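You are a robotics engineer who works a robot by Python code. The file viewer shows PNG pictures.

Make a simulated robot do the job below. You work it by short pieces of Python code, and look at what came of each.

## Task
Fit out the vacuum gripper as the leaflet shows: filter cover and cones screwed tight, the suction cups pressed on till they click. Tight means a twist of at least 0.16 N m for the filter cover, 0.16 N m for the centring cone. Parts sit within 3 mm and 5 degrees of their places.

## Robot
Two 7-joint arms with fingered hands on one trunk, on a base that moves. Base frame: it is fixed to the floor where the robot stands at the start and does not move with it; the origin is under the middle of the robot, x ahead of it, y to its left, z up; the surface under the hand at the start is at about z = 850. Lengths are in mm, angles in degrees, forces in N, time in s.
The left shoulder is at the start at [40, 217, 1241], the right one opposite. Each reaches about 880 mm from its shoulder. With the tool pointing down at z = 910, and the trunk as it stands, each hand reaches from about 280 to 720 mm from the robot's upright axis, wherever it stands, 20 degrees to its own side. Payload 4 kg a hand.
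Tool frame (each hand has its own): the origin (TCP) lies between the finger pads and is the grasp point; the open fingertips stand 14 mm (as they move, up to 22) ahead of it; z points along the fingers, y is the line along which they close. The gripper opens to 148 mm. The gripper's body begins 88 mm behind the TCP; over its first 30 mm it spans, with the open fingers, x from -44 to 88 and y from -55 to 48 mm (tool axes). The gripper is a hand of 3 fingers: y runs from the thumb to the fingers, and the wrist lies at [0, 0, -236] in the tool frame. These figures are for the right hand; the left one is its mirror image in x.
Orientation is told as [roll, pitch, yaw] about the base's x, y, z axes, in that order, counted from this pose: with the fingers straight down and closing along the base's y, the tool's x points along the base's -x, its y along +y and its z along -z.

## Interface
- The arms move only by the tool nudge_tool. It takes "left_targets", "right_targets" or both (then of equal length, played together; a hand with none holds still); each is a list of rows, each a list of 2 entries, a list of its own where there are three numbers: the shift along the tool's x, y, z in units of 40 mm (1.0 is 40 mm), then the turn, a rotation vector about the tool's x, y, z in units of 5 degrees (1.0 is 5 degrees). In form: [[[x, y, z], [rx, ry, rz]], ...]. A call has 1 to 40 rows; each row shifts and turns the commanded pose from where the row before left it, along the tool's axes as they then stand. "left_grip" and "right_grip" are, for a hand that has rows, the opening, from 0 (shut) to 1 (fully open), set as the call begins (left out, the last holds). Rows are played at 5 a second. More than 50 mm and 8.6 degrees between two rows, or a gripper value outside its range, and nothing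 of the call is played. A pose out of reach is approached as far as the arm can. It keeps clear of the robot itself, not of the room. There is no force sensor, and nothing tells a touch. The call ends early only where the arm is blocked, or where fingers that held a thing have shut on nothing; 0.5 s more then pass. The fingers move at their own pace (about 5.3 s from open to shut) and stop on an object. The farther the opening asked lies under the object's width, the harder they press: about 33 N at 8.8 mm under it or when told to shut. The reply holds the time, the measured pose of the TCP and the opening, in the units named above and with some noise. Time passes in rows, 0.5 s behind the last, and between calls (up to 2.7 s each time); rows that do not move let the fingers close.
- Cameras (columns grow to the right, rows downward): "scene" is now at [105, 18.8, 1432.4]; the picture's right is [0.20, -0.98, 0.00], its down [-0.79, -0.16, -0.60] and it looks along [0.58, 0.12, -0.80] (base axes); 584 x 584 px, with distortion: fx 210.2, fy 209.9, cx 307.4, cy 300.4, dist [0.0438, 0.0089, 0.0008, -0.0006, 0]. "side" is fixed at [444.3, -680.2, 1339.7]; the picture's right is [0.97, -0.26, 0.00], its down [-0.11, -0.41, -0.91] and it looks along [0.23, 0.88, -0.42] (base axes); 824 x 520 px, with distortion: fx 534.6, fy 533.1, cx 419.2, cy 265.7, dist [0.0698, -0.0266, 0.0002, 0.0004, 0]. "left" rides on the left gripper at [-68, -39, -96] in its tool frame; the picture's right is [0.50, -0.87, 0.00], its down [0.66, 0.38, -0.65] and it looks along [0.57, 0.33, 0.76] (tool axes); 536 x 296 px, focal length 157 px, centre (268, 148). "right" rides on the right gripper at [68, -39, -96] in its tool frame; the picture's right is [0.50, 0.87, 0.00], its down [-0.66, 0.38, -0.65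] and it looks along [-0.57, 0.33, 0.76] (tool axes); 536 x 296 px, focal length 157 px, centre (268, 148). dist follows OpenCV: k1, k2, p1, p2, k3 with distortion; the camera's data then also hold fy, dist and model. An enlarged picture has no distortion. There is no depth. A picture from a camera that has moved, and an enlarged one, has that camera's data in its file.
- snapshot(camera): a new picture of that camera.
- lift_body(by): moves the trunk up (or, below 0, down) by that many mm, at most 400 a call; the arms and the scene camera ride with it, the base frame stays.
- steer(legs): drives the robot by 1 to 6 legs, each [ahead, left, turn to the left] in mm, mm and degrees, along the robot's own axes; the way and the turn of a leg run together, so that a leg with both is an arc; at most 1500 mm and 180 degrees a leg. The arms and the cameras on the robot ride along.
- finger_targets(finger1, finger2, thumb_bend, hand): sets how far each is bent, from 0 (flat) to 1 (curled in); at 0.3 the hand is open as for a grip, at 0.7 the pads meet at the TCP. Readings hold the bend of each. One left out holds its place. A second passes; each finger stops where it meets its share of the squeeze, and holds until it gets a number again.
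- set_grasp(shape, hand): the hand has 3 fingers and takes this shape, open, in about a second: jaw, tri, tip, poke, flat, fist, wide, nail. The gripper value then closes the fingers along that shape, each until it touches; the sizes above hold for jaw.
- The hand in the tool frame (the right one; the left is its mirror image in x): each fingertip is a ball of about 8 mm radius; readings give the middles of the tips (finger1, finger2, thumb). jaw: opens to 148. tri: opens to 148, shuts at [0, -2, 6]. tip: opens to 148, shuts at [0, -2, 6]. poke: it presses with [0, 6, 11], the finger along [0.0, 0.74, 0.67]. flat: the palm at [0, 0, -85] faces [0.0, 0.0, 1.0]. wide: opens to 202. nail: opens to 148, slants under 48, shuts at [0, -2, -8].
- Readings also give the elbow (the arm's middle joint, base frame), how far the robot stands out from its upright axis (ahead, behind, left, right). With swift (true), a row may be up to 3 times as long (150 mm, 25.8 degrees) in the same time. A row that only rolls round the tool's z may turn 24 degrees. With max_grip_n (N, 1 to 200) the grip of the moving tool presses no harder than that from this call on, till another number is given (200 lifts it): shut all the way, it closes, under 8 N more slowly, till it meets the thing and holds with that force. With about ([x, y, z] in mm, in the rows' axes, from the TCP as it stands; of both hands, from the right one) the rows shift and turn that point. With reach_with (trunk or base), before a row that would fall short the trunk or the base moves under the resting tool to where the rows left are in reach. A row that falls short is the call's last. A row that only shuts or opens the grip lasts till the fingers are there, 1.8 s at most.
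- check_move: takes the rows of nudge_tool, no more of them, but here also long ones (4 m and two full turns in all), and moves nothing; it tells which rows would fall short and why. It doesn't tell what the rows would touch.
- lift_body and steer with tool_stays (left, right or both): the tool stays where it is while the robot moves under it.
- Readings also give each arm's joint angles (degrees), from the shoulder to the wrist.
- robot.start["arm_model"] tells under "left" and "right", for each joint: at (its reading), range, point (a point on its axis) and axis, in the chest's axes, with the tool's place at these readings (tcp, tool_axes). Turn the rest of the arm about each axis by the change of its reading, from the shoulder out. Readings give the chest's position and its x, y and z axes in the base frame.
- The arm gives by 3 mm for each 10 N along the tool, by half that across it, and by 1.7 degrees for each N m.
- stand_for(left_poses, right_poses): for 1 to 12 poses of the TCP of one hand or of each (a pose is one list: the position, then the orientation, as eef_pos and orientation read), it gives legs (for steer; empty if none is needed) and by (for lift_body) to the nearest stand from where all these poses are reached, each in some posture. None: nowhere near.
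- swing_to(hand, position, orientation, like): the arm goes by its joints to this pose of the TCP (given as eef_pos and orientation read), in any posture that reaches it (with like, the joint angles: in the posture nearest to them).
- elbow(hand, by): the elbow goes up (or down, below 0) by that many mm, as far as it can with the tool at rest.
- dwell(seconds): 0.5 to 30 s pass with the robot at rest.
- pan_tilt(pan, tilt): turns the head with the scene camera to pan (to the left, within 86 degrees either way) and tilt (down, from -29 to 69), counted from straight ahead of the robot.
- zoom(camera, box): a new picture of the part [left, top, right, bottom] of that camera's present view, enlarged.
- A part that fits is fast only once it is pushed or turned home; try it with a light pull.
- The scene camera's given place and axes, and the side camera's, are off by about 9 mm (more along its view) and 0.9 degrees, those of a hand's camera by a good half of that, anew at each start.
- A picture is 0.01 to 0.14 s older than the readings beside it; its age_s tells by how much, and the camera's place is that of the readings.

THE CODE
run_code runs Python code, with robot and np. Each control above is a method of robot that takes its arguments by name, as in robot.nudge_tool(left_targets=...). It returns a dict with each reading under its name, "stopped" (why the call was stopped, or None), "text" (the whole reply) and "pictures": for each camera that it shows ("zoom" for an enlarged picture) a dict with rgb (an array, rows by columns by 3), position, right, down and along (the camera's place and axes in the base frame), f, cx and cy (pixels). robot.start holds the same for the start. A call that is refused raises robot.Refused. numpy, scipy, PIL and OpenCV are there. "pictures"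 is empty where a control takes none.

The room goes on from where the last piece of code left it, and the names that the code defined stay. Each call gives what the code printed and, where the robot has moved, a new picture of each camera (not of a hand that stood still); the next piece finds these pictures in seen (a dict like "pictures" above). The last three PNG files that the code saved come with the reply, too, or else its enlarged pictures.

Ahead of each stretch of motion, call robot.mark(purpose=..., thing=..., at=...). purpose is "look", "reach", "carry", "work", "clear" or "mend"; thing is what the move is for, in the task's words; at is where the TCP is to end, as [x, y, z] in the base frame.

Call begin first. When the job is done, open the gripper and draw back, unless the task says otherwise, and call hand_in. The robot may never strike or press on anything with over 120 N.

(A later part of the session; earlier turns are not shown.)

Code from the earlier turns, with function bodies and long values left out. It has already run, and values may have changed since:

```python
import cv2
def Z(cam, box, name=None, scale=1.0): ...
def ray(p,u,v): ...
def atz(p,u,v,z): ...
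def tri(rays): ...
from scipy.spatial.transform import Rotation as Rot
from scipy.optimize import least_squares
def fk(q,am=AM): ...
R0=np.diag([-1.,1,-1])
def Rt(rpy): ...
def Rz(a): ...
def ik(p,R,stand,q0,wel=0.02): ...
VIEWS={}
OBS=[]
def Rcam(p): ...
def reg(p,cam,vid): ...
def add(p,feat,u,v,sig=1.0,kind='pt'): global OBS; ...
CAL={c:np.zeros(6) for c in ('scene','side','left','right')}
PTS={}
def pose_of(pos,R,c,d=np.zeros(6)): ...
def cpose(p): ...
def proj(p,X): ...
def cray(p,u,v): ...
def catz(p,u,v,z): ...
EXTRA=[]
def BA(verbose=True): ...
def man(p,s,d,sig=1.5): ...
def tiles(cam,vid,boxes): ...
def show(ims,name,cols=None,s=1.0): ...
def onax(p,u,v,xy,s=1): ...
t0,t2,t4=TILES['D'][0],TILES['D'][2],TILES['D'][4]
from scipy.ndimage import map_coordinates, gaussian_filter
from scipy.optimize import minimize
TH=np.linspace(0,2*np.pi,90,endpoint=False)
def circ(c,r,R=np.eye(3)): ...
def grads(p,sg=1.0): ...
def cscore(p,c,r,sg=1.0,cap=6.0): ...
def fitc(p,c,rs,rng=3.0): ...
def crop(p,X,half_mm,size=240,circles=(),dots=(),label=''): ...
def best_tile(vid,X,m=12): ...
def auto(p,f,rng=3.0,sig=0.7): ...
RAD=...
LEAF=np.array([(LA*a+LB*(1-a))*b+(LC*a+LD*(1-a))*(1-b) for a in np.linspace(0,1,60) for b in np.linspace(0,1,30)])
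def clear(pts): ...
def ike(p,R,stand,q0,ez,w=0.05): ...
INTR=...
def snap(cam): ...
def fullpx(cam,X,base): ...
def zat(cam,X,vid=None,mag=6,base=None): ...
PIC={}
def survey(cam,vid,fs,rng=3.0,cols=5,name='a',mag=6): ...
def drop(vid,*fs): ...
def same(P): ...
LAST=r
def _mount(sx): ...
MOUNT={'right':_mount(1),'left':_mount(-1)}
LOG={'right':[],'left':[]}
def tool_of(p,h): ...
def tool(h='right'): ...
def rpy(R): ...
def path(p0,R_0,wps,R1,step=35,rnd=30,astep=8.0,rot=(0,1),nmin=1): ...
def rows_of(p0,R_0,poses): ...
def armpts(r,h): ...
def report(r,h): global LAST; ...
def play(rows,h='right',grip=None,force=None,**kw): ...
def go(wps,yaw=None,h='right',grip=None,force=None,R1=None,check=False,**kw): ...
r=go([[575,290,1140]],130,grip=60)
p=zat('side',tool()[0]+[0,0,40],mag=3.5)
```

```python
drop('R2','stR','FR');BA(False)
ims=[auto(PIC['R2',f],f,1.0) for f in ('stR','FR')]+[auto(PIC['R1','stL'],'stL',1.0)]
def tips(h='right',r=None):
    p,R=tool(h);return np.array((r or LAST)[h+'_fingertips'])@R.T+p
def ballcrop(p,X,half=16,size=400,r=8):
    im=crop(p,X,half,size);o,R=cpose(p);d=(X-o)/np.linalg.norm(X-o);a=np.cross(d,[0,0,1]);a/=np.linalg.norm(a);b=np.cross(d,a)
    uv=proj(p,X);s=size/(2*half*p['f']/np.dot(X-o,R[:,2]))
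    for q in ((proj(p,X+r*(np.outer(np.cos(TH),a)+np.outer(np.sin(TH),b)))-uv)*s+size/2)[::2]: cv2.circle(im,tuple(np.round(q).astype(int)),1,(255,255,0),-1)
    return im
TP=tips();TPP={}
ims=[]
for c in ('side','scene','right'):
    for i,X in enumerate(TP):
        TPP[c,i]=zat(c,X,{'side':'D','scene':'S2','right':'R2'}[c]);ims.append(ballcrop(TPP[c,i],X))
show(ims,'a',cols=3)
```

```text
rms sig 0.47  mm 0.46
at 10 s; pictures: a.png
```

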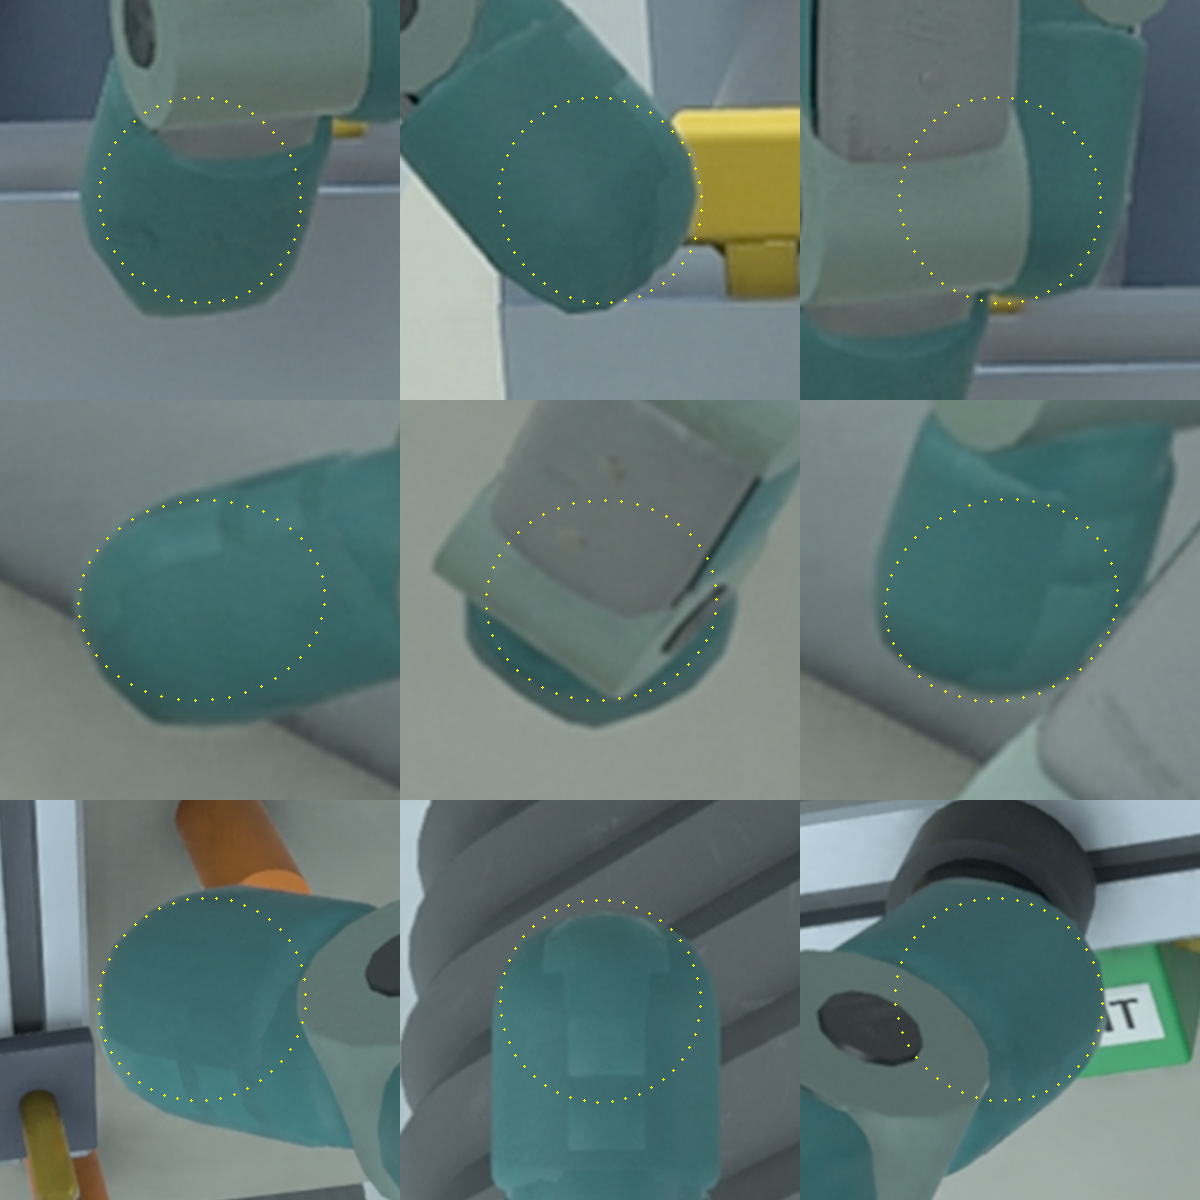

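```python
EXTRA.append(lambda P:(P['padR'][2]-919.4)/0.4)
p=PIC['R1','hous'];print([(z,round(cscore(p,np.r_[PTS['hous'][:2],z],13.),2)) for z in range(908,924)])
r=go([[575,100,1070],[538,24,1010],[537.4,24.1,975]],195,grip=50,rnd=60,rot=(0,0.9))
```

```text
[(908, np.float64(0.3)), (909, np.float64(0.3)), (910, np.float64(0.28)), (911, np.float64(0.27)), (912, np.float64(0.26)), (913, np.float64(0.28)), (914, np.float64(0.35)), (915, np.float64(0.45)), (916, np.float64(0.55)), (917, np.float64(0.58)), (918, np.float64(0.52)), (919, np.float64(0.42)), (920, np.float64(0.34)), (921, np.float64(0.35)), (922, np.float64(0.36)), (923, np.float64(0.33))]
t 14.0 stop None | tcp [538.3  22.  975.6] [-0.07, 0.34, -165.22] read [539.7, 20.5, 977.2] [0.0, 0.4, -165.2] w 50.1
   tips [[27.9, 16.5, 6.1], [-27.9, 15.8, 6.1], [-0.2, -33.0, 6.1]] q [107.4, 83.0, -126.2, 120.7, -123.4, 85.8, -71.3] elb [372.2, -186.4, 1302.4] chest z 1297.2 leaf clear 132
at 14 s; pictures: scene, right, side
```

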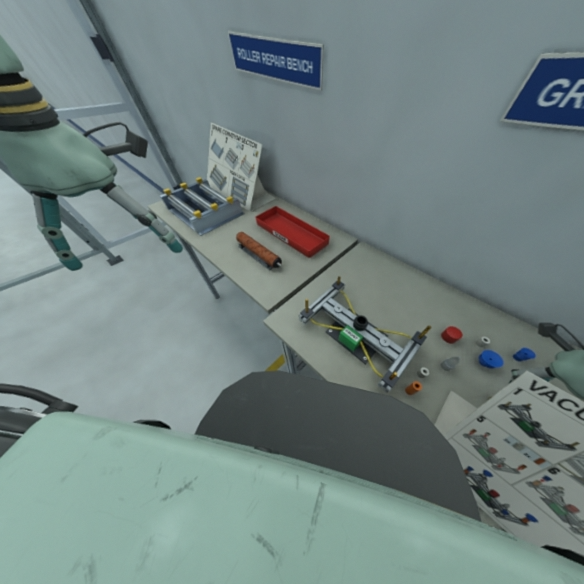

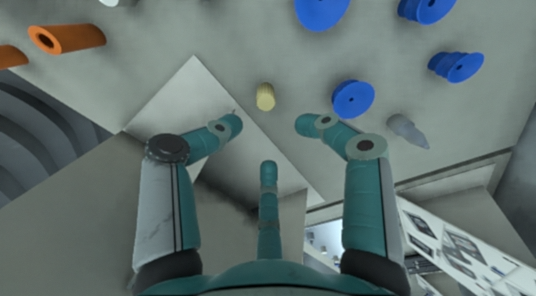

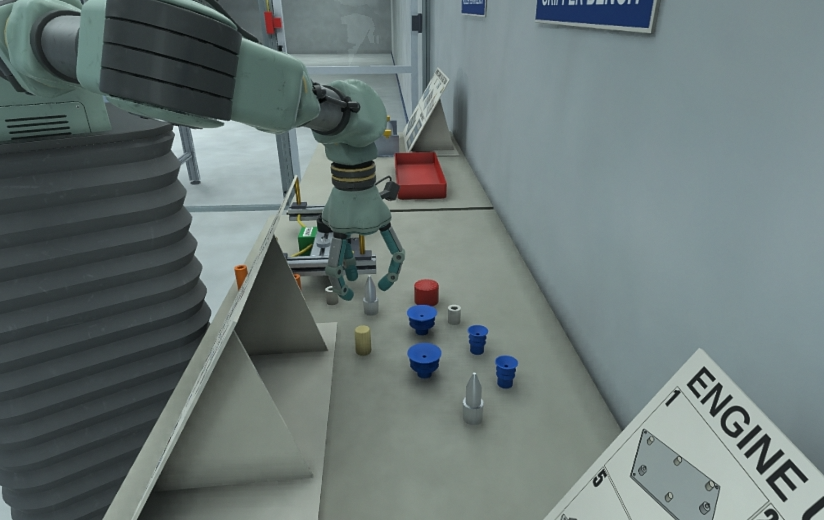

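```python
print(tool()[0],rpy(tool()[1]))
survey('right','R3',['filt','B2','s2','c2','o2'],2,name='a')
BA(['filt','B2','s2','c2','o2','hous'])
for v in VIEWS: print(v,np.round(VIEWS[v]['d'],2).tolist())
def predict(wps,yaw,h='right'):
    am=robot.start['arm_model'][h];q=np.array(LAST[h+'_joint angles']);A=np.array(LAST['chest axes']);c=np.array(LAST['chest position']);p0,R_0=tool(h);m=1e9
    l,u=np.array(am['range']).T
    for p,R in path(p0,R_0,wps,Rt([0,0,yaw]),step=25):
        pl=A@(p-c);Rl=A@R;q0=q.copy()
        def f(q):
            a,b,_=fk(q,am);return np.r_[a-pl,300*Rot.from_matrix(b@Rl.T).as_rotvec(),0.05*(q-q0)]
        s=least_squares(f,np.clip(q,l+1.1,u-1.1),bounds=(l+1,u-1));q=s.x;pts=fk(q,am)[2]@A+c;m=min(m,clear(pts))
    seg=np.linspace(pts[4],pts[5],7)
    print('q',q,'err %.1f'%np.linalg.norm(s.fun[:6]),'elbow',pts[3],'min clear %.0f'%m,np.sqrt(((seg[:,None]-LEAF[None])**2).sum(-1)).min(1))
predict([[537.4,24.1,889]],195)
```

```text
[538.3  22.  975.6] [  -0.1    0.3 -165.2]
rms sig 0.52  mm 0.45
scene [ 2.08  0.03  4.64 -0.2  -0.88 -0.33] +- [0.59 1.05 0.73 0.09 0.05 0.05]
side [ 3.07  0.88 -0.63 -0.78 -0.51  0.17] +- [1.16 1.04 1.38 0.07 0.08 0.06]
left [ 2.95 -2.03  0.77  0.14  0.19  0.28] +- [2.59 1.3  0.98 0.2  0.29 0.21]
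right [-0.84 -1.76 -7.64 -0.03  0.23  0.15] +- [0.29 0.47 0.46 0.06 0.05 0.05]
B2 [614.8 -55.9 887.2] +- [0.4 0.4 0.5] 2
c2 [ 651.5 -163.5  921.2] +- [0.5 0.5 0.5] 2
filt [536.7  24.1 891.2] +- [0.3 0.3 0.5] 3
hous [523.8 408.4 941.2] +- [0.3 0.3 0.5] 5
o2 [442.7 211.3 904.3] +- [0.3 0.3 0.5] 4
s2 [ 720.7 -108.   887.2] +- [0.5 0.4 0.5] 5
S0 [-0.1, 0.11, -0.12, -0.02, -0.02, -0.0]
D [0.0, 0.0, -0.0, -0.0, -0.0, 0.0]
R0 [-0.1, -0.05, 0.06, 0.01, -0.02, -0.01]
L0 [0.02, -0.01, 0.0, 0.0, 0.0, 0.0]
S1 [0.1, -0.11, 0.13, 0.02, 0.02, 0.0]
R1 [0.01, 0.03, -0.13, -0.0, 0.01, 0.02]
R2 [0.02, 0.12, 0.11, -0.02, 0.02, -0.01]
S2 [0.0, 0.0, 0.0, 0.0, 0.0, 0.0]
R3 [0.06, -0.11, -0.07, 0.01, 0.0, 0.0]
q [  92.9   75.4 -129.3  113.7 -124.1   66.6  -60.4] err 0.0 elbow [ 407.6 -165.3 1283.9] min clear 84 [121.6 108.7  97.8  89.6  84.8  84.3  87.8]
at 14 s; pictures: a.png
```

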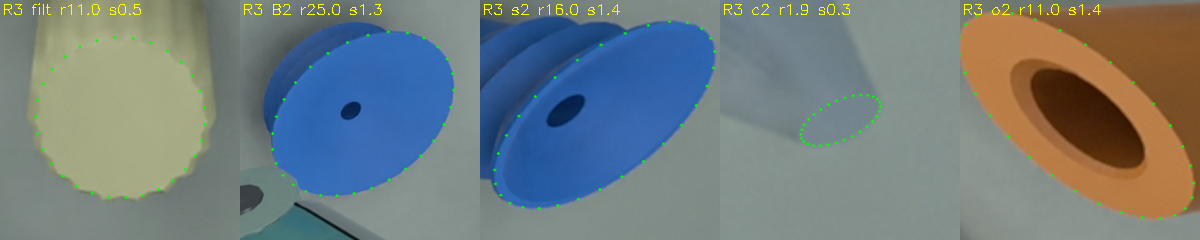

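```python
r=go([[536.7,24.1,890]],195,grip=42,step=25)
```

```text
t 15.8 stop None | tcp [537.1  26.  889.3] [0.1, -0.16, -164.83] read [536.9, 23.6, 890.8] [0.1, -0.1, -164.7] w 41.6
   tips [[24.3, 13.9, 5.8], [-24.8, 13.8, 5.5], [0.4, -29.5, 6.1]] q [87.3, 77.4, -121.7, 114.4, -125.8, 69.8, -62.7] elb [400.4, -169.7, 1278.4] chest z 1296.9 leaf clear 82
at 16 s; pictures: scene, right, side
```

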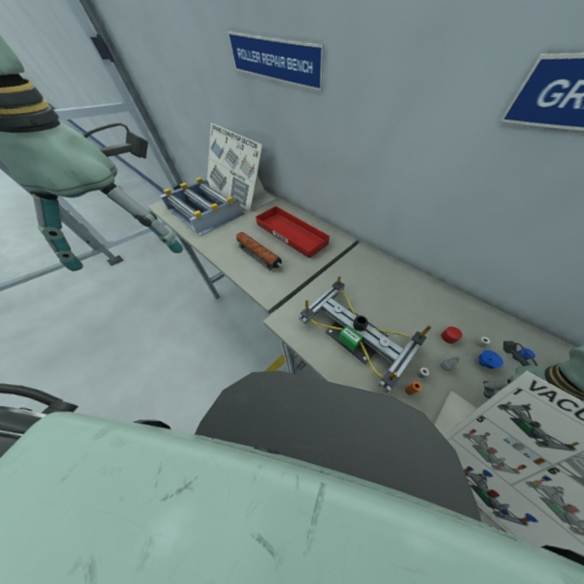

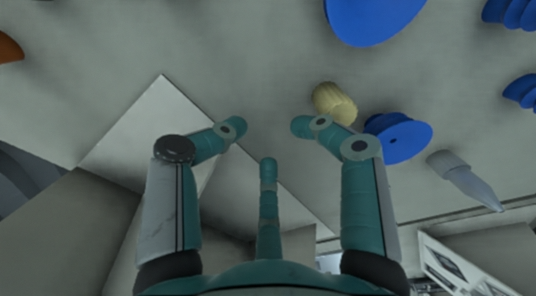

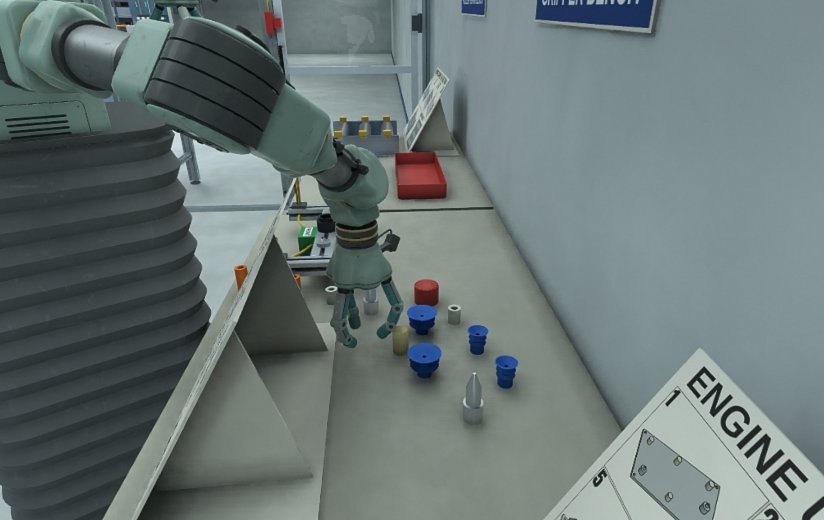

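```python
print(r['text']);print(tool()[0])
p=zat('side',[575,10,880],mag=4);q=zat('right',[595,5,880],'R4',mag=2.5)
show([p['rgb']],'a',s=1.5);show([q['rgb']],'b',s=2)
```

```text
time: 15.8
left_eef_pos: [263.1, 794.9, 1248.0]
left_orientation: [-0.1, 0.1, 20.1]
left_gripper_width: 148.0
left_shape: jaw
left_bend: [0.3, 0.3, 0.3]
left_fingertips: [[-70.9, 40.8, 5.1], [70.5, 41.0, 5.6], [-0.6, -81.7, 5.9]]
left_joint angles: [-6.1, 125.9, 15.2, 117.1, -83.8, 96.1, -88.2]
left_elbow: [-20.1, 823.7, 1515.1]
right_eef_pos: [536.9, 23.6, 890.8]
right_orientation: [0.1, -0.1, -164.7]
right_gripper_width: 41.6
right_shape: tri
right_bend: [0.59, 0.59, 0.59]
right_fingertips: [[24.3, 13.9, 5.8], [-24.8, 13.8, 5.5], [0.4, -29.5, 6.1]]
right_joint angles: [87.3, 77.4, -121.7, 114.4, -125.8, 69.8, -62.7]
right_elbow: [400.4, -169.7, 1278.4]
right joints allow a turn about the tool's z of: [240.0, -110.0]
trunk travel left (down, up): [-467.0, 39.0]
robot x, y, heading: [70.3, 311.4, 20.2]
stands out: [441.0, 276.0, 589.0, 639.0]
chest position: [72.2, 315.3, 1296.9]
chest axes: [[0.9396, 0.3423, -0.0028], [-0.3423, 0.9396, 0.0002], [0.0027, 0.0007, 1.0]]
head pan, tilt: [11.8, 53.2]
[537.1  26.  889.3]
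at 16 s; pictures: a.png, b.png
```

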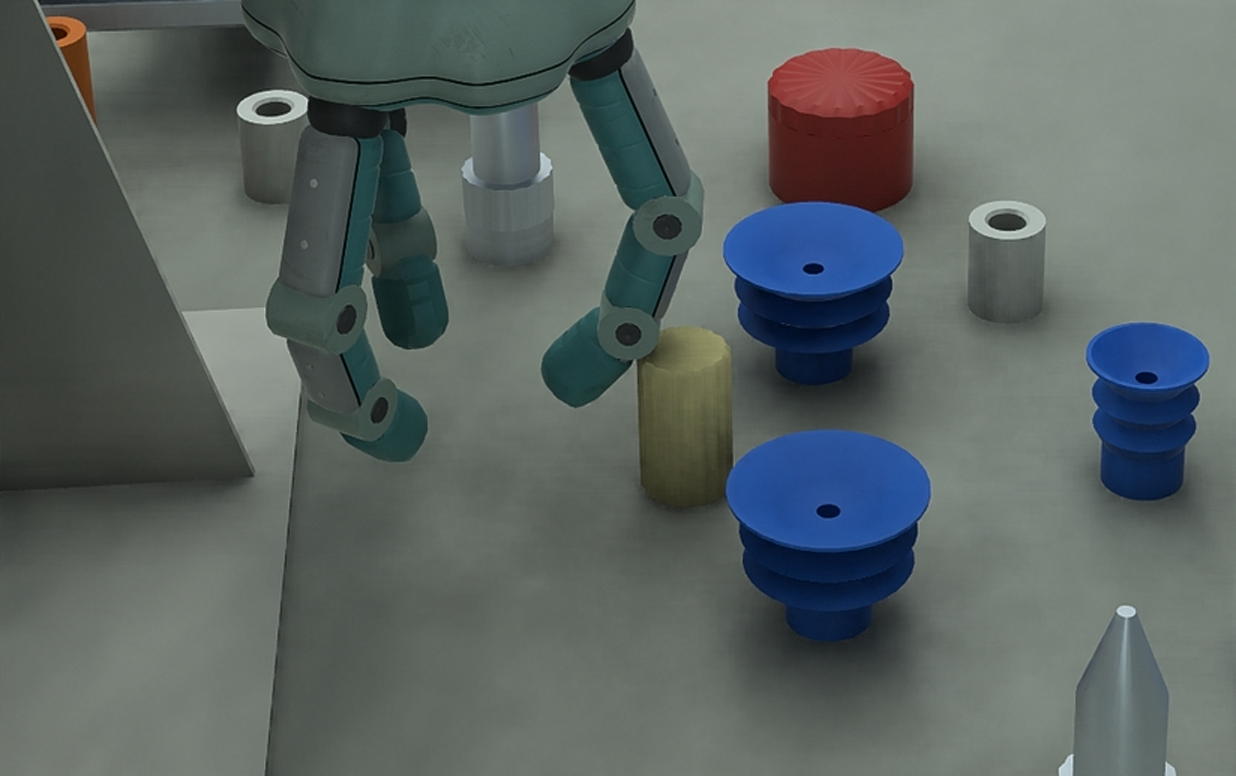

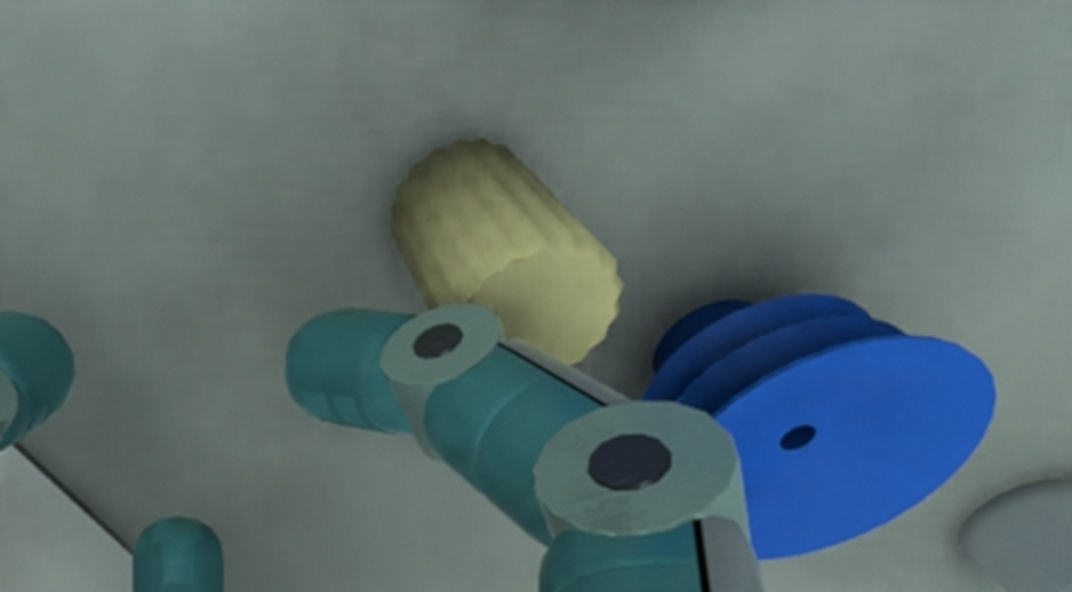

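```python
def locate(f,guess,cams=('side','right'),rng=3,rs=None,name='a',fixz=False):
    rs=rs or RAD[f];rays=[];ims=[];cs=[]
    for cam in cams:
        base=snap(cam);o,R=cpose(base);dep=np.dot(guess-o,R[:,2]);obl=np.linalg.norm(guess-o)/dep
        m=min(6,INTR[cam][6]*dep/INTR[cam][0]/obl/(2*(max(rs)+rng+4)))
        p=zat(cam,guess,None,max(m,1),base)
        if p is None: continue
        c,r_,sc=fitc(p,guess,rs,rng);rays.append(cray(p,*proj(p,c)));cs.append(c)
        ims.append(crop(p,c,max(rs)*1.5+8,320,circles=[(c,r_)],label='%s r%.1f s%.1f'%(cam,r_,sc)));print('  ',cam,c,'r %.1f s %.2f'%(r_,sc))
    if name: show(ims,name)
    if len(rays)>1:
        X,e=tri(rays);print('  ',f,X,e);return X
    return cs[0]
g=tri([cray(p,686/1.5,350/1.5),cray(q,545/2,308/2)]);print(g)
FI=locate('filt',g[0])
ims=[]
for f in ('leafTR','B1','B2'):
    t=zat('side',PTS[f]);ims.append(crop(t,PTS[f],35,320,dots=[PTS[f]],circles=[(PTS[f],25)] if f[0]=='B' else []))
show(ims,'b')
```

```text
(array([594.7,   9.6, 889.7]), [0.4, 0.4])
   side [593.8  10.7 889.7] r 11.0 s 0.39
   right [593.7   8.5 889.7] r 10.9 s 0.29
   filt [593.6   9.3 890.7] [0.1, 0.1]
at 16 s; pictures: a.png, b.png
```

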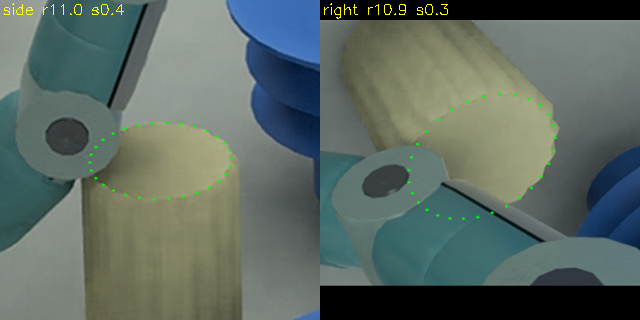

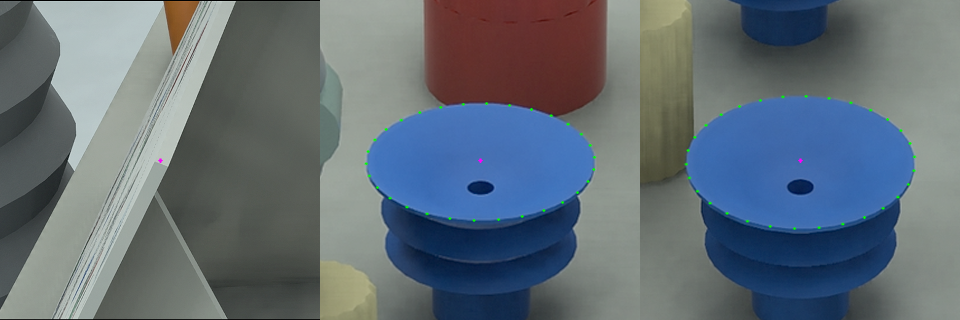

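```python
robot.mark(purpose="mend",thing="filter",at=[593.6,9.3,890])
r=go([[535,26.5,925],[593.6,9.3,925],[593.6,9.3,912]],195,grip=46,step=15,rnd=12)
FI=locate('filt',FI)
```

```text
t 18.0 stop None | tcp [593.7   9.9 911.2] [0.01, -0.21, -164.78] read [594.4, 8.5, 913.6] [0.1, -0.2, -164.7] w 45.3
   tips [[27.4, 14.9, 5.9], [-26.5, 15.2, 6.2], [-0.4, -31.2, 6.1]] q [89.6, 75.2, -118.0, 103.2, -117.7, 73.6, -76.0] elb [410.0, -162.4, 1282.9] chest z 1296.9 leaf clear 129
   side [593.4   9.2 890.7] r 10.9 s 0.51
   right [593.2   9.9 890.7] r 11.0 s 0.36
   filt [593.3   9.8 890.4] [0.2, 0.2]
at 18 s; pictures: scene, right, side, a.png
```

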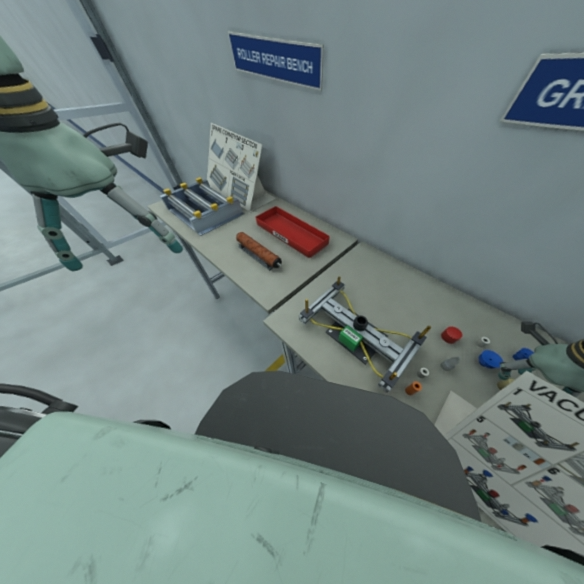

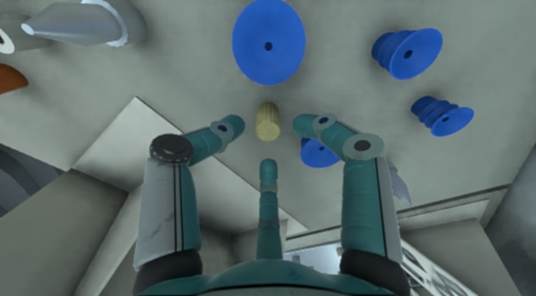

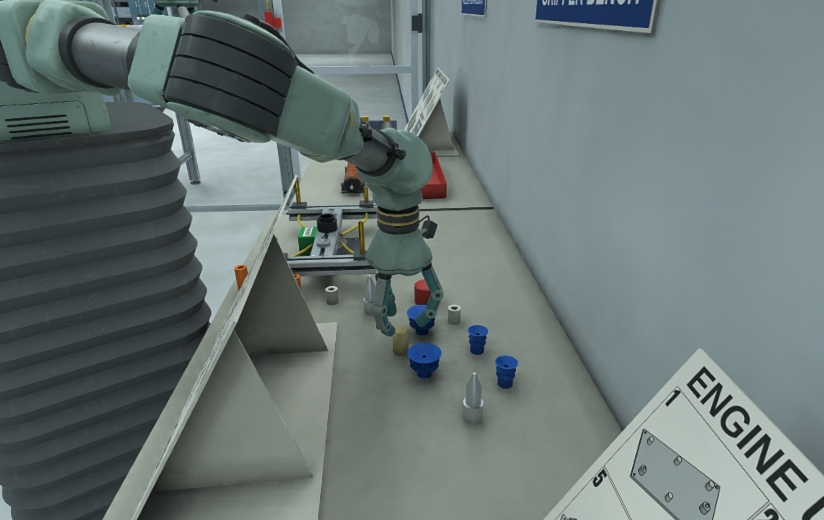

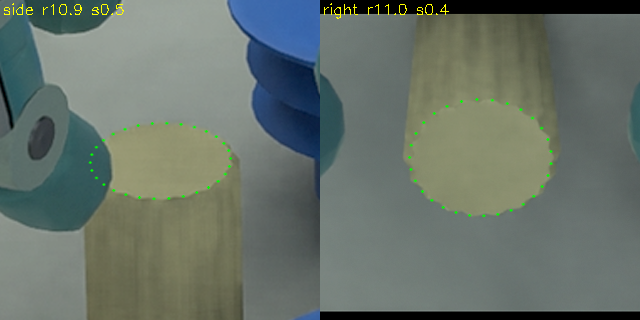

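```python
ZERO=[[0,0,0],[0,0,0]]
def shut(force,h='right',n=1): return play([ZERO]*n,h,grip=0,force=force)
def opento(w,h='right',n=1): return play([ZERO]*n,h,grip=w)
r=go([[593.3,9.7,890.3]],195,step=10)
F2=locate('filt',FI,cams=('right',),name=None)
if np.linalg.norm((F2-tool()[0])[:2])<2.2:
    r=shut(10)
    F2=locate('filt',FI)
    p=zat('side',tool()[0]);show([p['rgb']],'b')
```

```text
t 19.1 stop None | tcp [593.2   8.9 892.3] [0.02, 0.19, -165.14] read [594.9, 7.5, 893.4] [-0.1, 0.3, -165.3] w 45.3
   tips [[27.4, 14.9, 5.9], [-26.5, 15.2, 6.2], [-0.4, -31.2, 6.1]] q [86.3, 74.2, -117.9, 101.9, -117.7, 69.5, -73.6] elb [415.8, -155.1, 1275.1] chest z 1296.9 leaf clear 119
   right [593.    8.  890.4] r 11.0 s 0.45
t 20.9 stop None | tcp [593.2   8.8 892.3] [0.02, 0.21, -165.11] read [594.9, 7.5, 893.4] [-0.1, 0.3, -165.3] w 20.4
   tips [[16.0, 8.7, 5.8], [-16.6, 8.9, 6.3], [-0.3, -15.5, 4.4]] q [86.3, 74.2, -117.9, 101.9, -117.7, 69.5, -73.6] elb [415.8, -155.1, 1275.1] chest z 1296.9 leaf clear 119
   side [594.    9.3 890.4] r 11.1 s 0.92
   right [593.    5.8 890.4] r 11.1 s 0.65
   filt [593.7   6.8 892. ] [0.2, 0.2]
at 21 s; pictures: scene, right, side, a.png, b.png
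```

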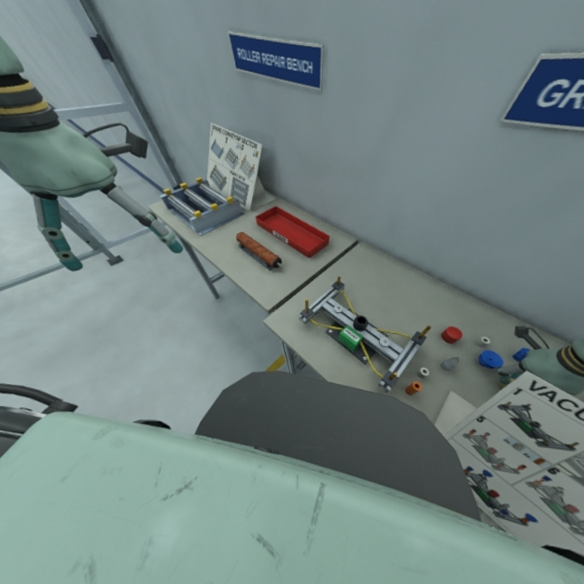

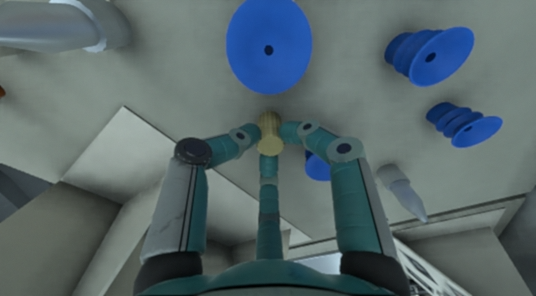

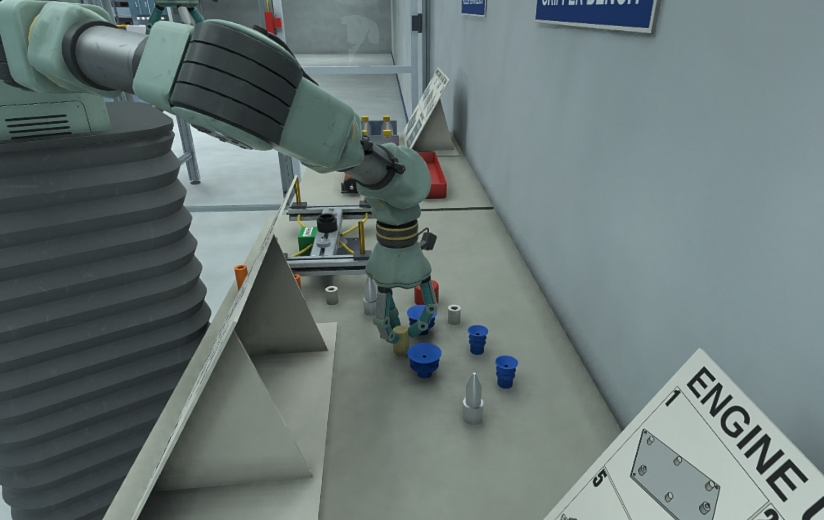

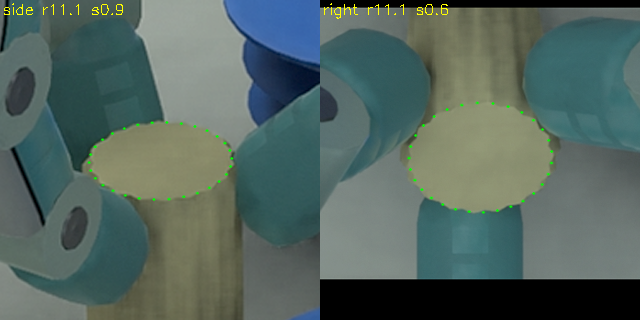

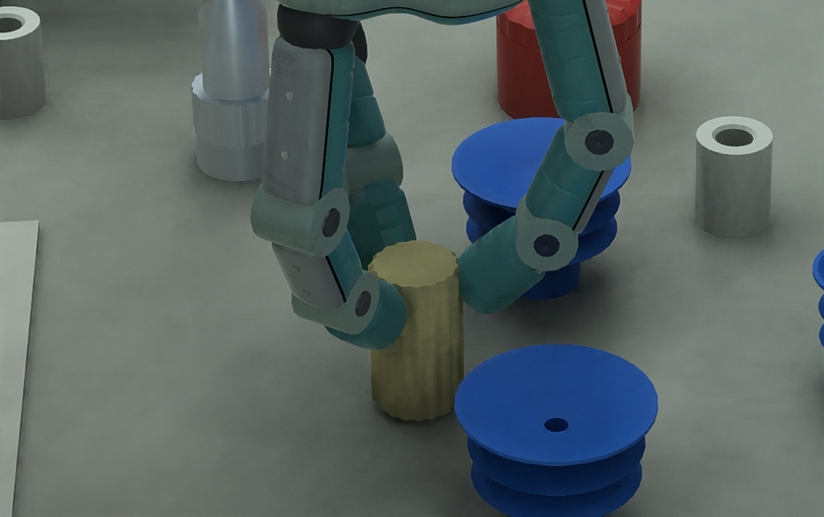

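```python
def resect(cam,fs,rng=2.5,name='a'):
    survey(cam,'tmp',fs,rng,name=name);ob=[o for o in OBS if o['view']=='tmp'];v=VIEWS.pop('tmp');drop('tmp',*fs)
    def res(d):
        o,R=pose_of(v['pos'],v['R'],CAL[cam],d);q=(np.array([PTS[a['feat']] for a in ob])-o)@R
        return (q[:,:2]/q[:,2:]-np.array([a['xy'] for a in ob]))*q[:,2:]
    s=least_squares(lambda d:np.r_[res(d).ravel()/0.2,d[:3]/1.5,d[3:]/0.3],np.zeros(6),loss='soft_l1')
    o,R=pose_of(v['pos'],v['R'],CAL[cam],s.x);o0,Ro=pose_of(v['pos'],v['R'],CAL[cam])
    print('raw',np.round(res(np.zeros(6)),2).tolist(),'\nfit',np.round(res(s.x),2).tolist(),'\nshift',np.round(o-o0,2).tolist(),'rot',np.round(Rot.from_matrix(R@Ro.T).as_rotvec(degrees=True),2).tolist())
resect('right',['B1','s1','s2'])
resect('scene',['hous','padR','padL','FL','FR','BL','BR','w1','o2','w2'],name='b')
for a in LOG['right']: print(a[2]-a[0],(a[2]-a[0])@a[1])
```

```text
raw [[-0.06, 0.21], [-0.32, 0.63], [-0.83, 0.44]] 
fit [[-0.02, -0.04], [0.03, 0.1], [-0.01, -0.05]] 
shift [-0.13, -0.27, 0.14] rot [0.07, 0.0, -0.15]
raw [[0.4, -0.23], [0.23, -0.23], [0.38, -0.23], [0.33, -0.31], [0.01, -0.48], [0.36, -0.02], [0.26, -0.21], [0.36, -0.12], [0.35, -0.26], [0.37, -0.19]] 
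fit [[0.11, 0.02], [-0.05, 0.02], [0.03, -0.04], [-0.04, -0.07], [-0.2, -0.13], [-0.02, 0.08], [0.03, 0.06], [0.06, 0.1], [0.09, 0.02], [-0.04, -0.07]] 
shift [0.73, 0.54, 0.11] rot [-0.05, 0.03, -0.03]
[-0.6  0.2 -0.3] [0.5 0.3 0.3]
[-0.5 -1.8  1.9] [ 1.   1.5 -1.9]
[ 1.4 -1.5  1.6] [ 0.9  1.8 -1.6]
[-0.2 -2.4  1.5] [-0.8  2.3 -1.5]
[ 0.7 -1.4  2.4] [ 0.3  1.5 -2.4]
[ 1.7 -1.4  1.1] [ 1.3  1.8 -1.1]
[ 1.7 -1.3  1.1] [ 1.3  1.7 -1.1]
at 21 s; pictures: a.png, b.png
```

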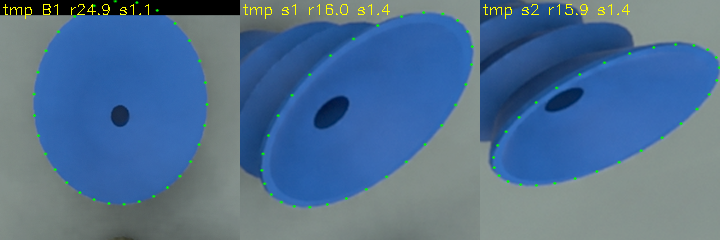

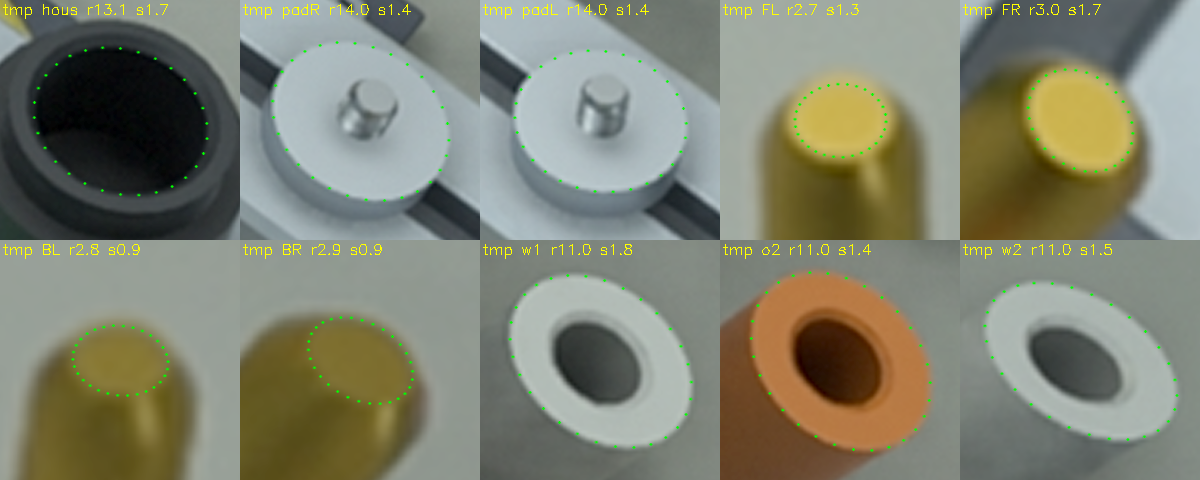

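```python
H=PTS['hous'];off=(F2-tool()[0])[:2];print(off)
robot.mark(purpose="carry",thing="filter",at=[H[0],H[1],961])
p0=tool()[0];t=H[:2]-off
r=go([[p0[0],p0[1],985],[575,160,1060],[t[0],t[1],1060],[t[0],t[1],998]],195,step=40,rnd=50)
ims=[crop(zat(c,H+[0,0,25],mag=m),H+[0,0,25],50,500) for c,m in (('side',6),('scene',6),('right',2))];show(ims,'a')
```

```text
[ 0.5 -2. ]
t 25.5 stop None | tcp [522.4 407.4 997.1] [0.34, -0.06, -164.73] read [523.0, 406.3, 997.0] [0.4, 0.0, -164.9] w 20.4
   tips [[16.0, 9.7, 5.3], [-16.6, 8.9, 6.3], [-0.4, -16.8, 6.3]] q [92.1, 23.1, -104.5, 105.4, -119.2, 91.3, -29.8] elb [547.2, 134.4, 1301.3] chest z 1295.9 leaf clear 189
at 25 s; pictures: scene, right, side, a.png
```

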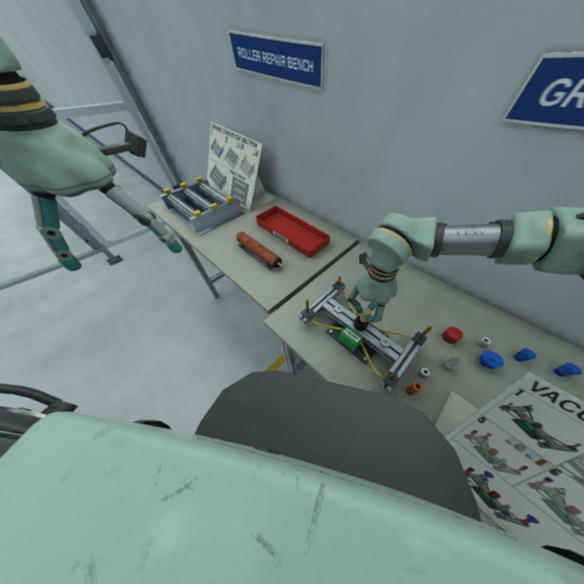

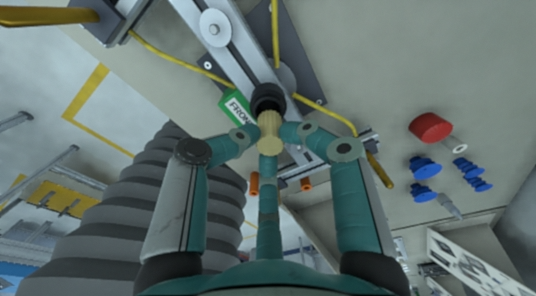

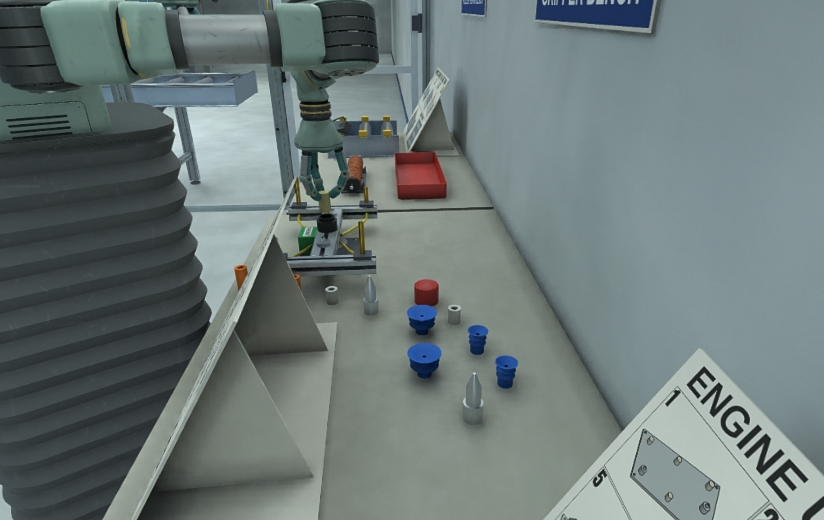

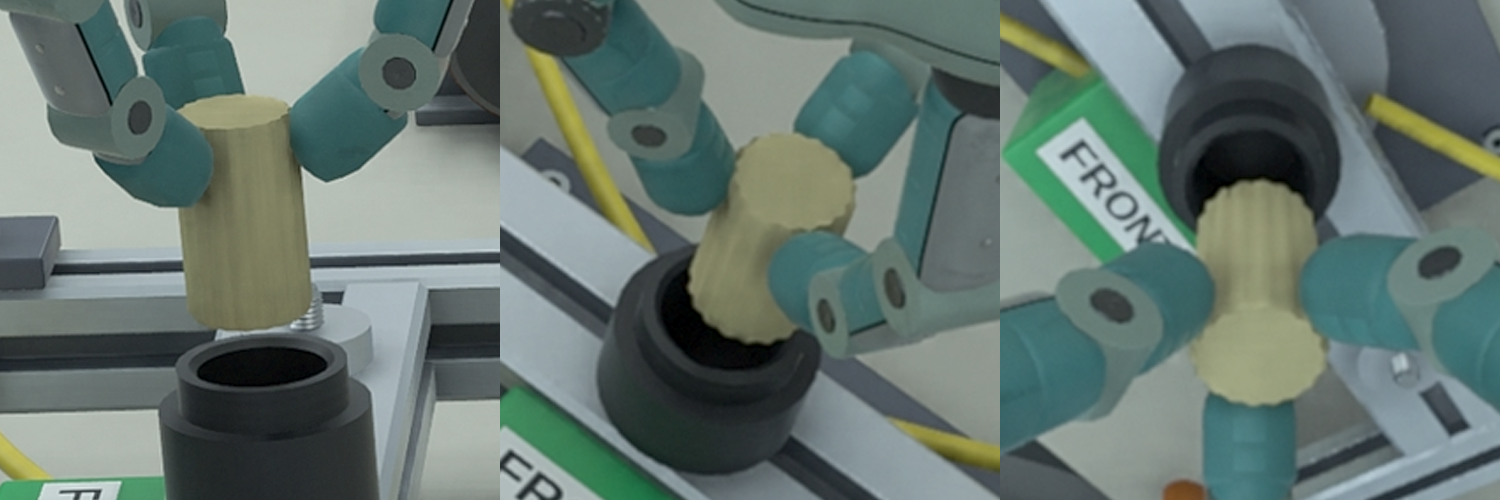

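```python
MODEL={'filt':dict(rings=[(42,11.0,'full'),(0.6,11.5,'front')],sides=[(2,11.9,40,11.9)],h=42,r=12),
 'cover':dict(rings=[(34.5,21.9,'full'),(0,22.4,'front')],sides=[(0,22.4,31,22.4)],h=35,r=22.5),
 'cone':dict(rings=[(72,2.0,'full'),(0,13.1,'front'),(26.5,13.2,'front')],sides=[(0,13.1,26,13.3),(31,10,51,10),(52,9.6,71,2.4)],h=72,r=13.5),
 'white':dict(rings=[(28.3,11,'full'),(0,11,'front')],sides=[(0,11,28,11)],h=28.3,r=11),
 'orange':dict(rings=[(55.2,11,'full'),(0,11,'front')],sides=[(0,11,55,11)],h=55.2,r=11),
 'small':dict(rings=[(38,16,'full'),(0,11,'front'),(17,13.7,'front'),(25.6,14.1,'front')],sides=[(0,11,10,11)],h=38,r=16),
 'big':dict(rings=[(38,25,'full'),(0,11,'front'),(17,21.2,'front'),(25.6,22,'front')],sides=[(0,11,8,11)],h=38,r=25)}
def medges(p,m,x):
    c=x[:3];R=Rot.from_rotvec(np.radians([x[3],x[4],0])).as_matrix();o,_=cpose(p);ol=(o-c)@R;az=np.arctan2(ol[1],ol[0]);dh=np.hypot(ol[0],ol[1]);A=[];B=[]
    for z,r_,mode in m['rings']:
        n=max(10,int(r_*4));th=np.linspace(0,2*np.pi,n,endpoint=False) if mode=='full' else az+np.linspace(-1,1,n//2)*np.arccos(min(r_/dh,1))
        for L,e in ((A,0),(B,1e-3)): L.append(np.c_[r_*np.cos(th+e),r_*np.sin(th+e),z+0*th])
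    for z0,r0,z1,r1 in m['sides']:
        t=np.linspace(0,1,max(4,int((z1-z0)/1.5)));rc=r0+(r1-r0)*(ol[2]-z0)/(z1-z0)
        if abs(rc)>=dh: continue
        for sgn in (-1,1):
            a=az+sgn*np.arccos(rc/dh)
            for L,e in ((A,0),(B,1e-3)):
                rr=r0+(r1-r0)*(t+e);L.append(np.c_[rr*np.cos(a),rr*np.sin(a),z0+(z1-z0)*(t+e)])
    uv=proj(p,np.concatenate(A)@R.T+c);tg=proj(p,np.concatenate(B)@R.T+c)-uv
    return uv,tg/np.linalg.norm(tg,axis=1)[:,None]
def mscore(p,m,x,sg):
    uv,tg=medges(p,m,x);G=grads(p,sg)
    g=np.array([[map_coordinates(G[a,k],[uv[:,1],uv[:,0]],order=1) for k in range(3)] for a in range(2)])
    gn=np.linalg.norm(g[0]*tg[:,1]-g[1]*tg[:,0],axis=0);gt=np.linalg.norm(g[0]*tg[:,0]+g[1]*tg[:,1],axis=0)
    return np.mean(np.log1p(np.maximum(gn-1.5*gt,0)*sg/4))
def cover_pic(cam,Xs):
    base=snap(cam);W,H_=INTR[cam][5:];uv=np.array([fullpx(cam,X,base) for X in Xs]);c=(uv.max(0)+uv.min(0))/2;hw=np.maximum((uv.max(0)-uv.min(0))/2,[W/12,H_/12])
    p=Z(cam,[int(max(0,c[0]-hw[0])),int(max(0,c[1]-hw[1])),int(min(W,c[0]+hw[0])),int(min(H_,c[1]+hw[1]))]);p['cam']=cam
    if cam=='side': p['vid']='D'
    return p
def draw(p,X,half,size,models):
    im=crop(p,X,half,size);o,R=cpose(p);uv0=proj(p,X);s=size/(2*half*p['f']/np.dot(X-o,R[:,2]))
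    for (m,x),col in zip(models,((0,255,0),(255,0,255))):
        for q in (medges(p,m,x)[0]-uv0)*s+size/2: cv2.circle(im,tuple(np.round(q*16).astype(int)),10,col,-1,cv2.LINE_AA,4)
    return im
def align(p,m,X,rng=1.5):
    x=np.r_[X,0,0];o,R=cpose(p);k=p['f']/np.dot(X-o,R[:,2]);cx,cy=p['cx'],p['cy']
    def f(d,sg):
        p['cx'],p['cy']=cx+d[0]*k,cy+d[1]*k;return -mscore(p,m,x,sg)
    g=np.arange(-rng,rng+.01,0.5);sg=max(1.0,round(0.4*k));d=np.array(min((f((a,b),sg),a,b) for a in g for b in g)[1:])
    s=minimize(f,d,args=(1.0,),method='Nelder-Mead',options=dict(initial_simplex=np.r_[[d],d+np.eye(2)*.3],xatol=.02,fatol=1e-3));f(s.x,1.0)
    return s.x,-s.fun
def held(kind,guess,ref=None,cams=('side','scene','right'),name='a',tilt=(0,0),rng=4,noalign=(),size=500):
    m=MODEL[kind];guess=np.array(guess,float);Xs=list(circ(guess-[0,0,5],m['r']+7)[::10])+list(circ(guess+[0,0,m['h']+3],m['r']+7)[::10])
    if ref: Xs+=list(circ(ref[1]-[0,0,12],ref[0]['r']+5)[::10])+list(circ(ref[1],ref[0]['r']+5)[::10])
    ps=[cover_pic(c,Xs) for c in cams]
    if ref:
        for p in ps:
            if p['cam'] in noalign: continue
            d,sc=align(p,*ref);print('  ref',p['cam'],np.round(d,2).tolist(),'%.2f'%sc,end=';')
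        print()
    ks=[p['f']/np.dot(guess-cpose(p)[0],cpose(p)[1][:,2]) for p in ps]
    def f(x,smm): return -sum(mscore(p,m,x,max(1.0,round(smm*k))) for p,k in zip(ps,ks))
    g=np.arange(-rng,rng+.01,1.0)
    cand=sorted((f(np.r_[guess+[a,b,c],tilt],0.8),a,b,c) for a in g for b in g for c in (-1.5,0,1.5))[:3];best=None
    for cd in cand:
        x=np.r_[guess+cd[1:],tilt]
        for smm in (0.8,0.4,0.2):
            s=minimize(f,x,args=(smm,),method='Nelder-Mead',options=dict(initial_simplex=np.r_[[x],x+np.diag([1,1,1,2.5,2.5])*smm],xatol=.02,fatol=1e-3));x=s.x
        if best is None or s.fun<best.fun: best=s
    x=best.x;print('  ',kind,'bottom',np.round(x[:3],2).tolist(),'tilt',np.round(x[3:],2).tolist(),'scores',[round(float(mscore(p,m,x,1.0)),2) for p in ps],('rel '+str(np.round(x[:3]-ref[1],2).tolist())) if ref else '')
    if name: show([draw(p,x[:3]+[0,0,m['h']*(0.3 if ref else .5)],max(m['h']*.8,m['r']*1.6,30)+8,size,[(m,x)]+([(ref[0],np.r_[ref[1],0,0])] if ref else [])) for p in ps],name)
    return x
MH=dict(rings=[(0,13.1,'full'),(0,17,'full'),(-9,21.2,'front'),(-29,21.2,'front')],sides=[(-29,21.2,-9,21.2),(-7,17,0,17)],r=21)
x=held('filt',tool()[0]+[0,-1,-43],(MH,H))
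```

```text
ref side [0.17, -0.93] 1.20;  ref scene [-0.21, 0.0] 1.00;  ref right [0.28, -0.6] 0.85;
   filt bottom [522.37, 405.56, 953.53] tilt [1.07, -0.23] scores [1.11, 1.06, 0.7] rel [-1.42, -2.87, 12.31]
at 25 s; pictures: a.png
```

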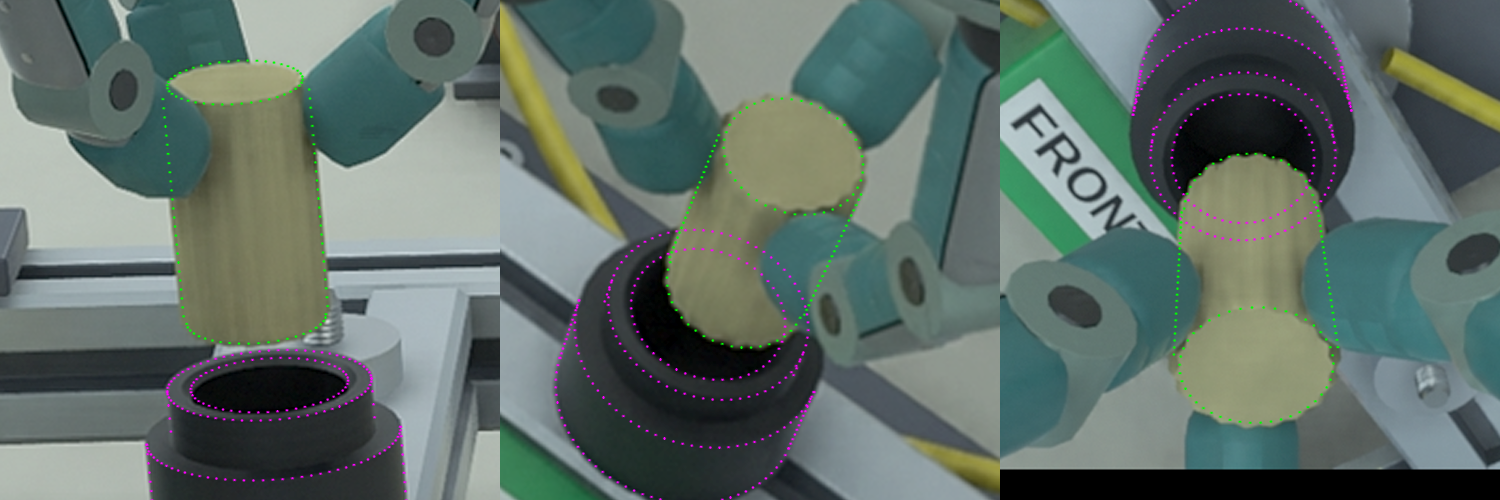

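```python
H=PTS['hous']+[0,0,0.7]
def corr(x,target,h='right',tilt=1.0,step=6,dyaw=0,**kw):
    p0,R_0=tool(h);dR=Rz(dyaw)@Rot.from_rotvec(-tilt*np.radians([x[3],x[4],0])).as_matrix()
    p1=np.array(target)+dR@(p0-x[:3]);print('  aim',p1,np.round(rpy(dR@R_0),2).tolist())
    return go([p1],h=h,R1=dR@R_0,step=step,**kw)
INH={}
def keep(x,h='right'):
    p,R=tool(h);INH[h]=(R.T@(x[:3]-p),R.T@Rot.from_rotvec(np.radians([x[3],x[4],0])).apply([0,0,1]))
def part(h='right'):
    p,R=tool(h);a=R@INH[h][1];return np.r_[p+R@INH[h][0],np.degrees(np.arcsin([-a[1],a[0]]))]
x[2]+=0.7;keep(x)
r=corr(x,H+[0,0,3]);g=part();print(g-np.r_[H,0,0])
x=held('filt',g[:3],(MH,H),tilt=g[3:],rng=1)
```

```text
aim [524.  411.  987.8] [1.31, -0.57, -164.73]
t 26.9 stop None | tcp [524.4 414.2 987.2] [0.92, -0.31, -164.89] read [524.7, 411.3, 988.8] [0.9, -0.2, -164.7] w 20.4
   tips [[16.0, 9.7, 5.3], [-16.6, 8.9, 6.3], [-0.4, -16.8, 6.3]] q [91.3, 21.5, -105.1, 103.2, -119.2, 91.2, -30.4] elb [547.1, 143.6, 1296.0] chest z 1295.9 leaf clear 185
[ 0.5  3.5  2.4  0.4 -0.1]
  ref side [0.23, -0.15] 1.04;  ref scene [-0.25, 0.39] 0.93;  ref right [-0.11, -2.09] 0.78;
   filt bottom [524.01, 411.04, 945.3] tilt [-0.07, -0.17] scores [1.19, 1.13, 0.78] rel [0.23, 2.61, 3.38]
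at 27 s; pictures: scene, right, side, a.png
```

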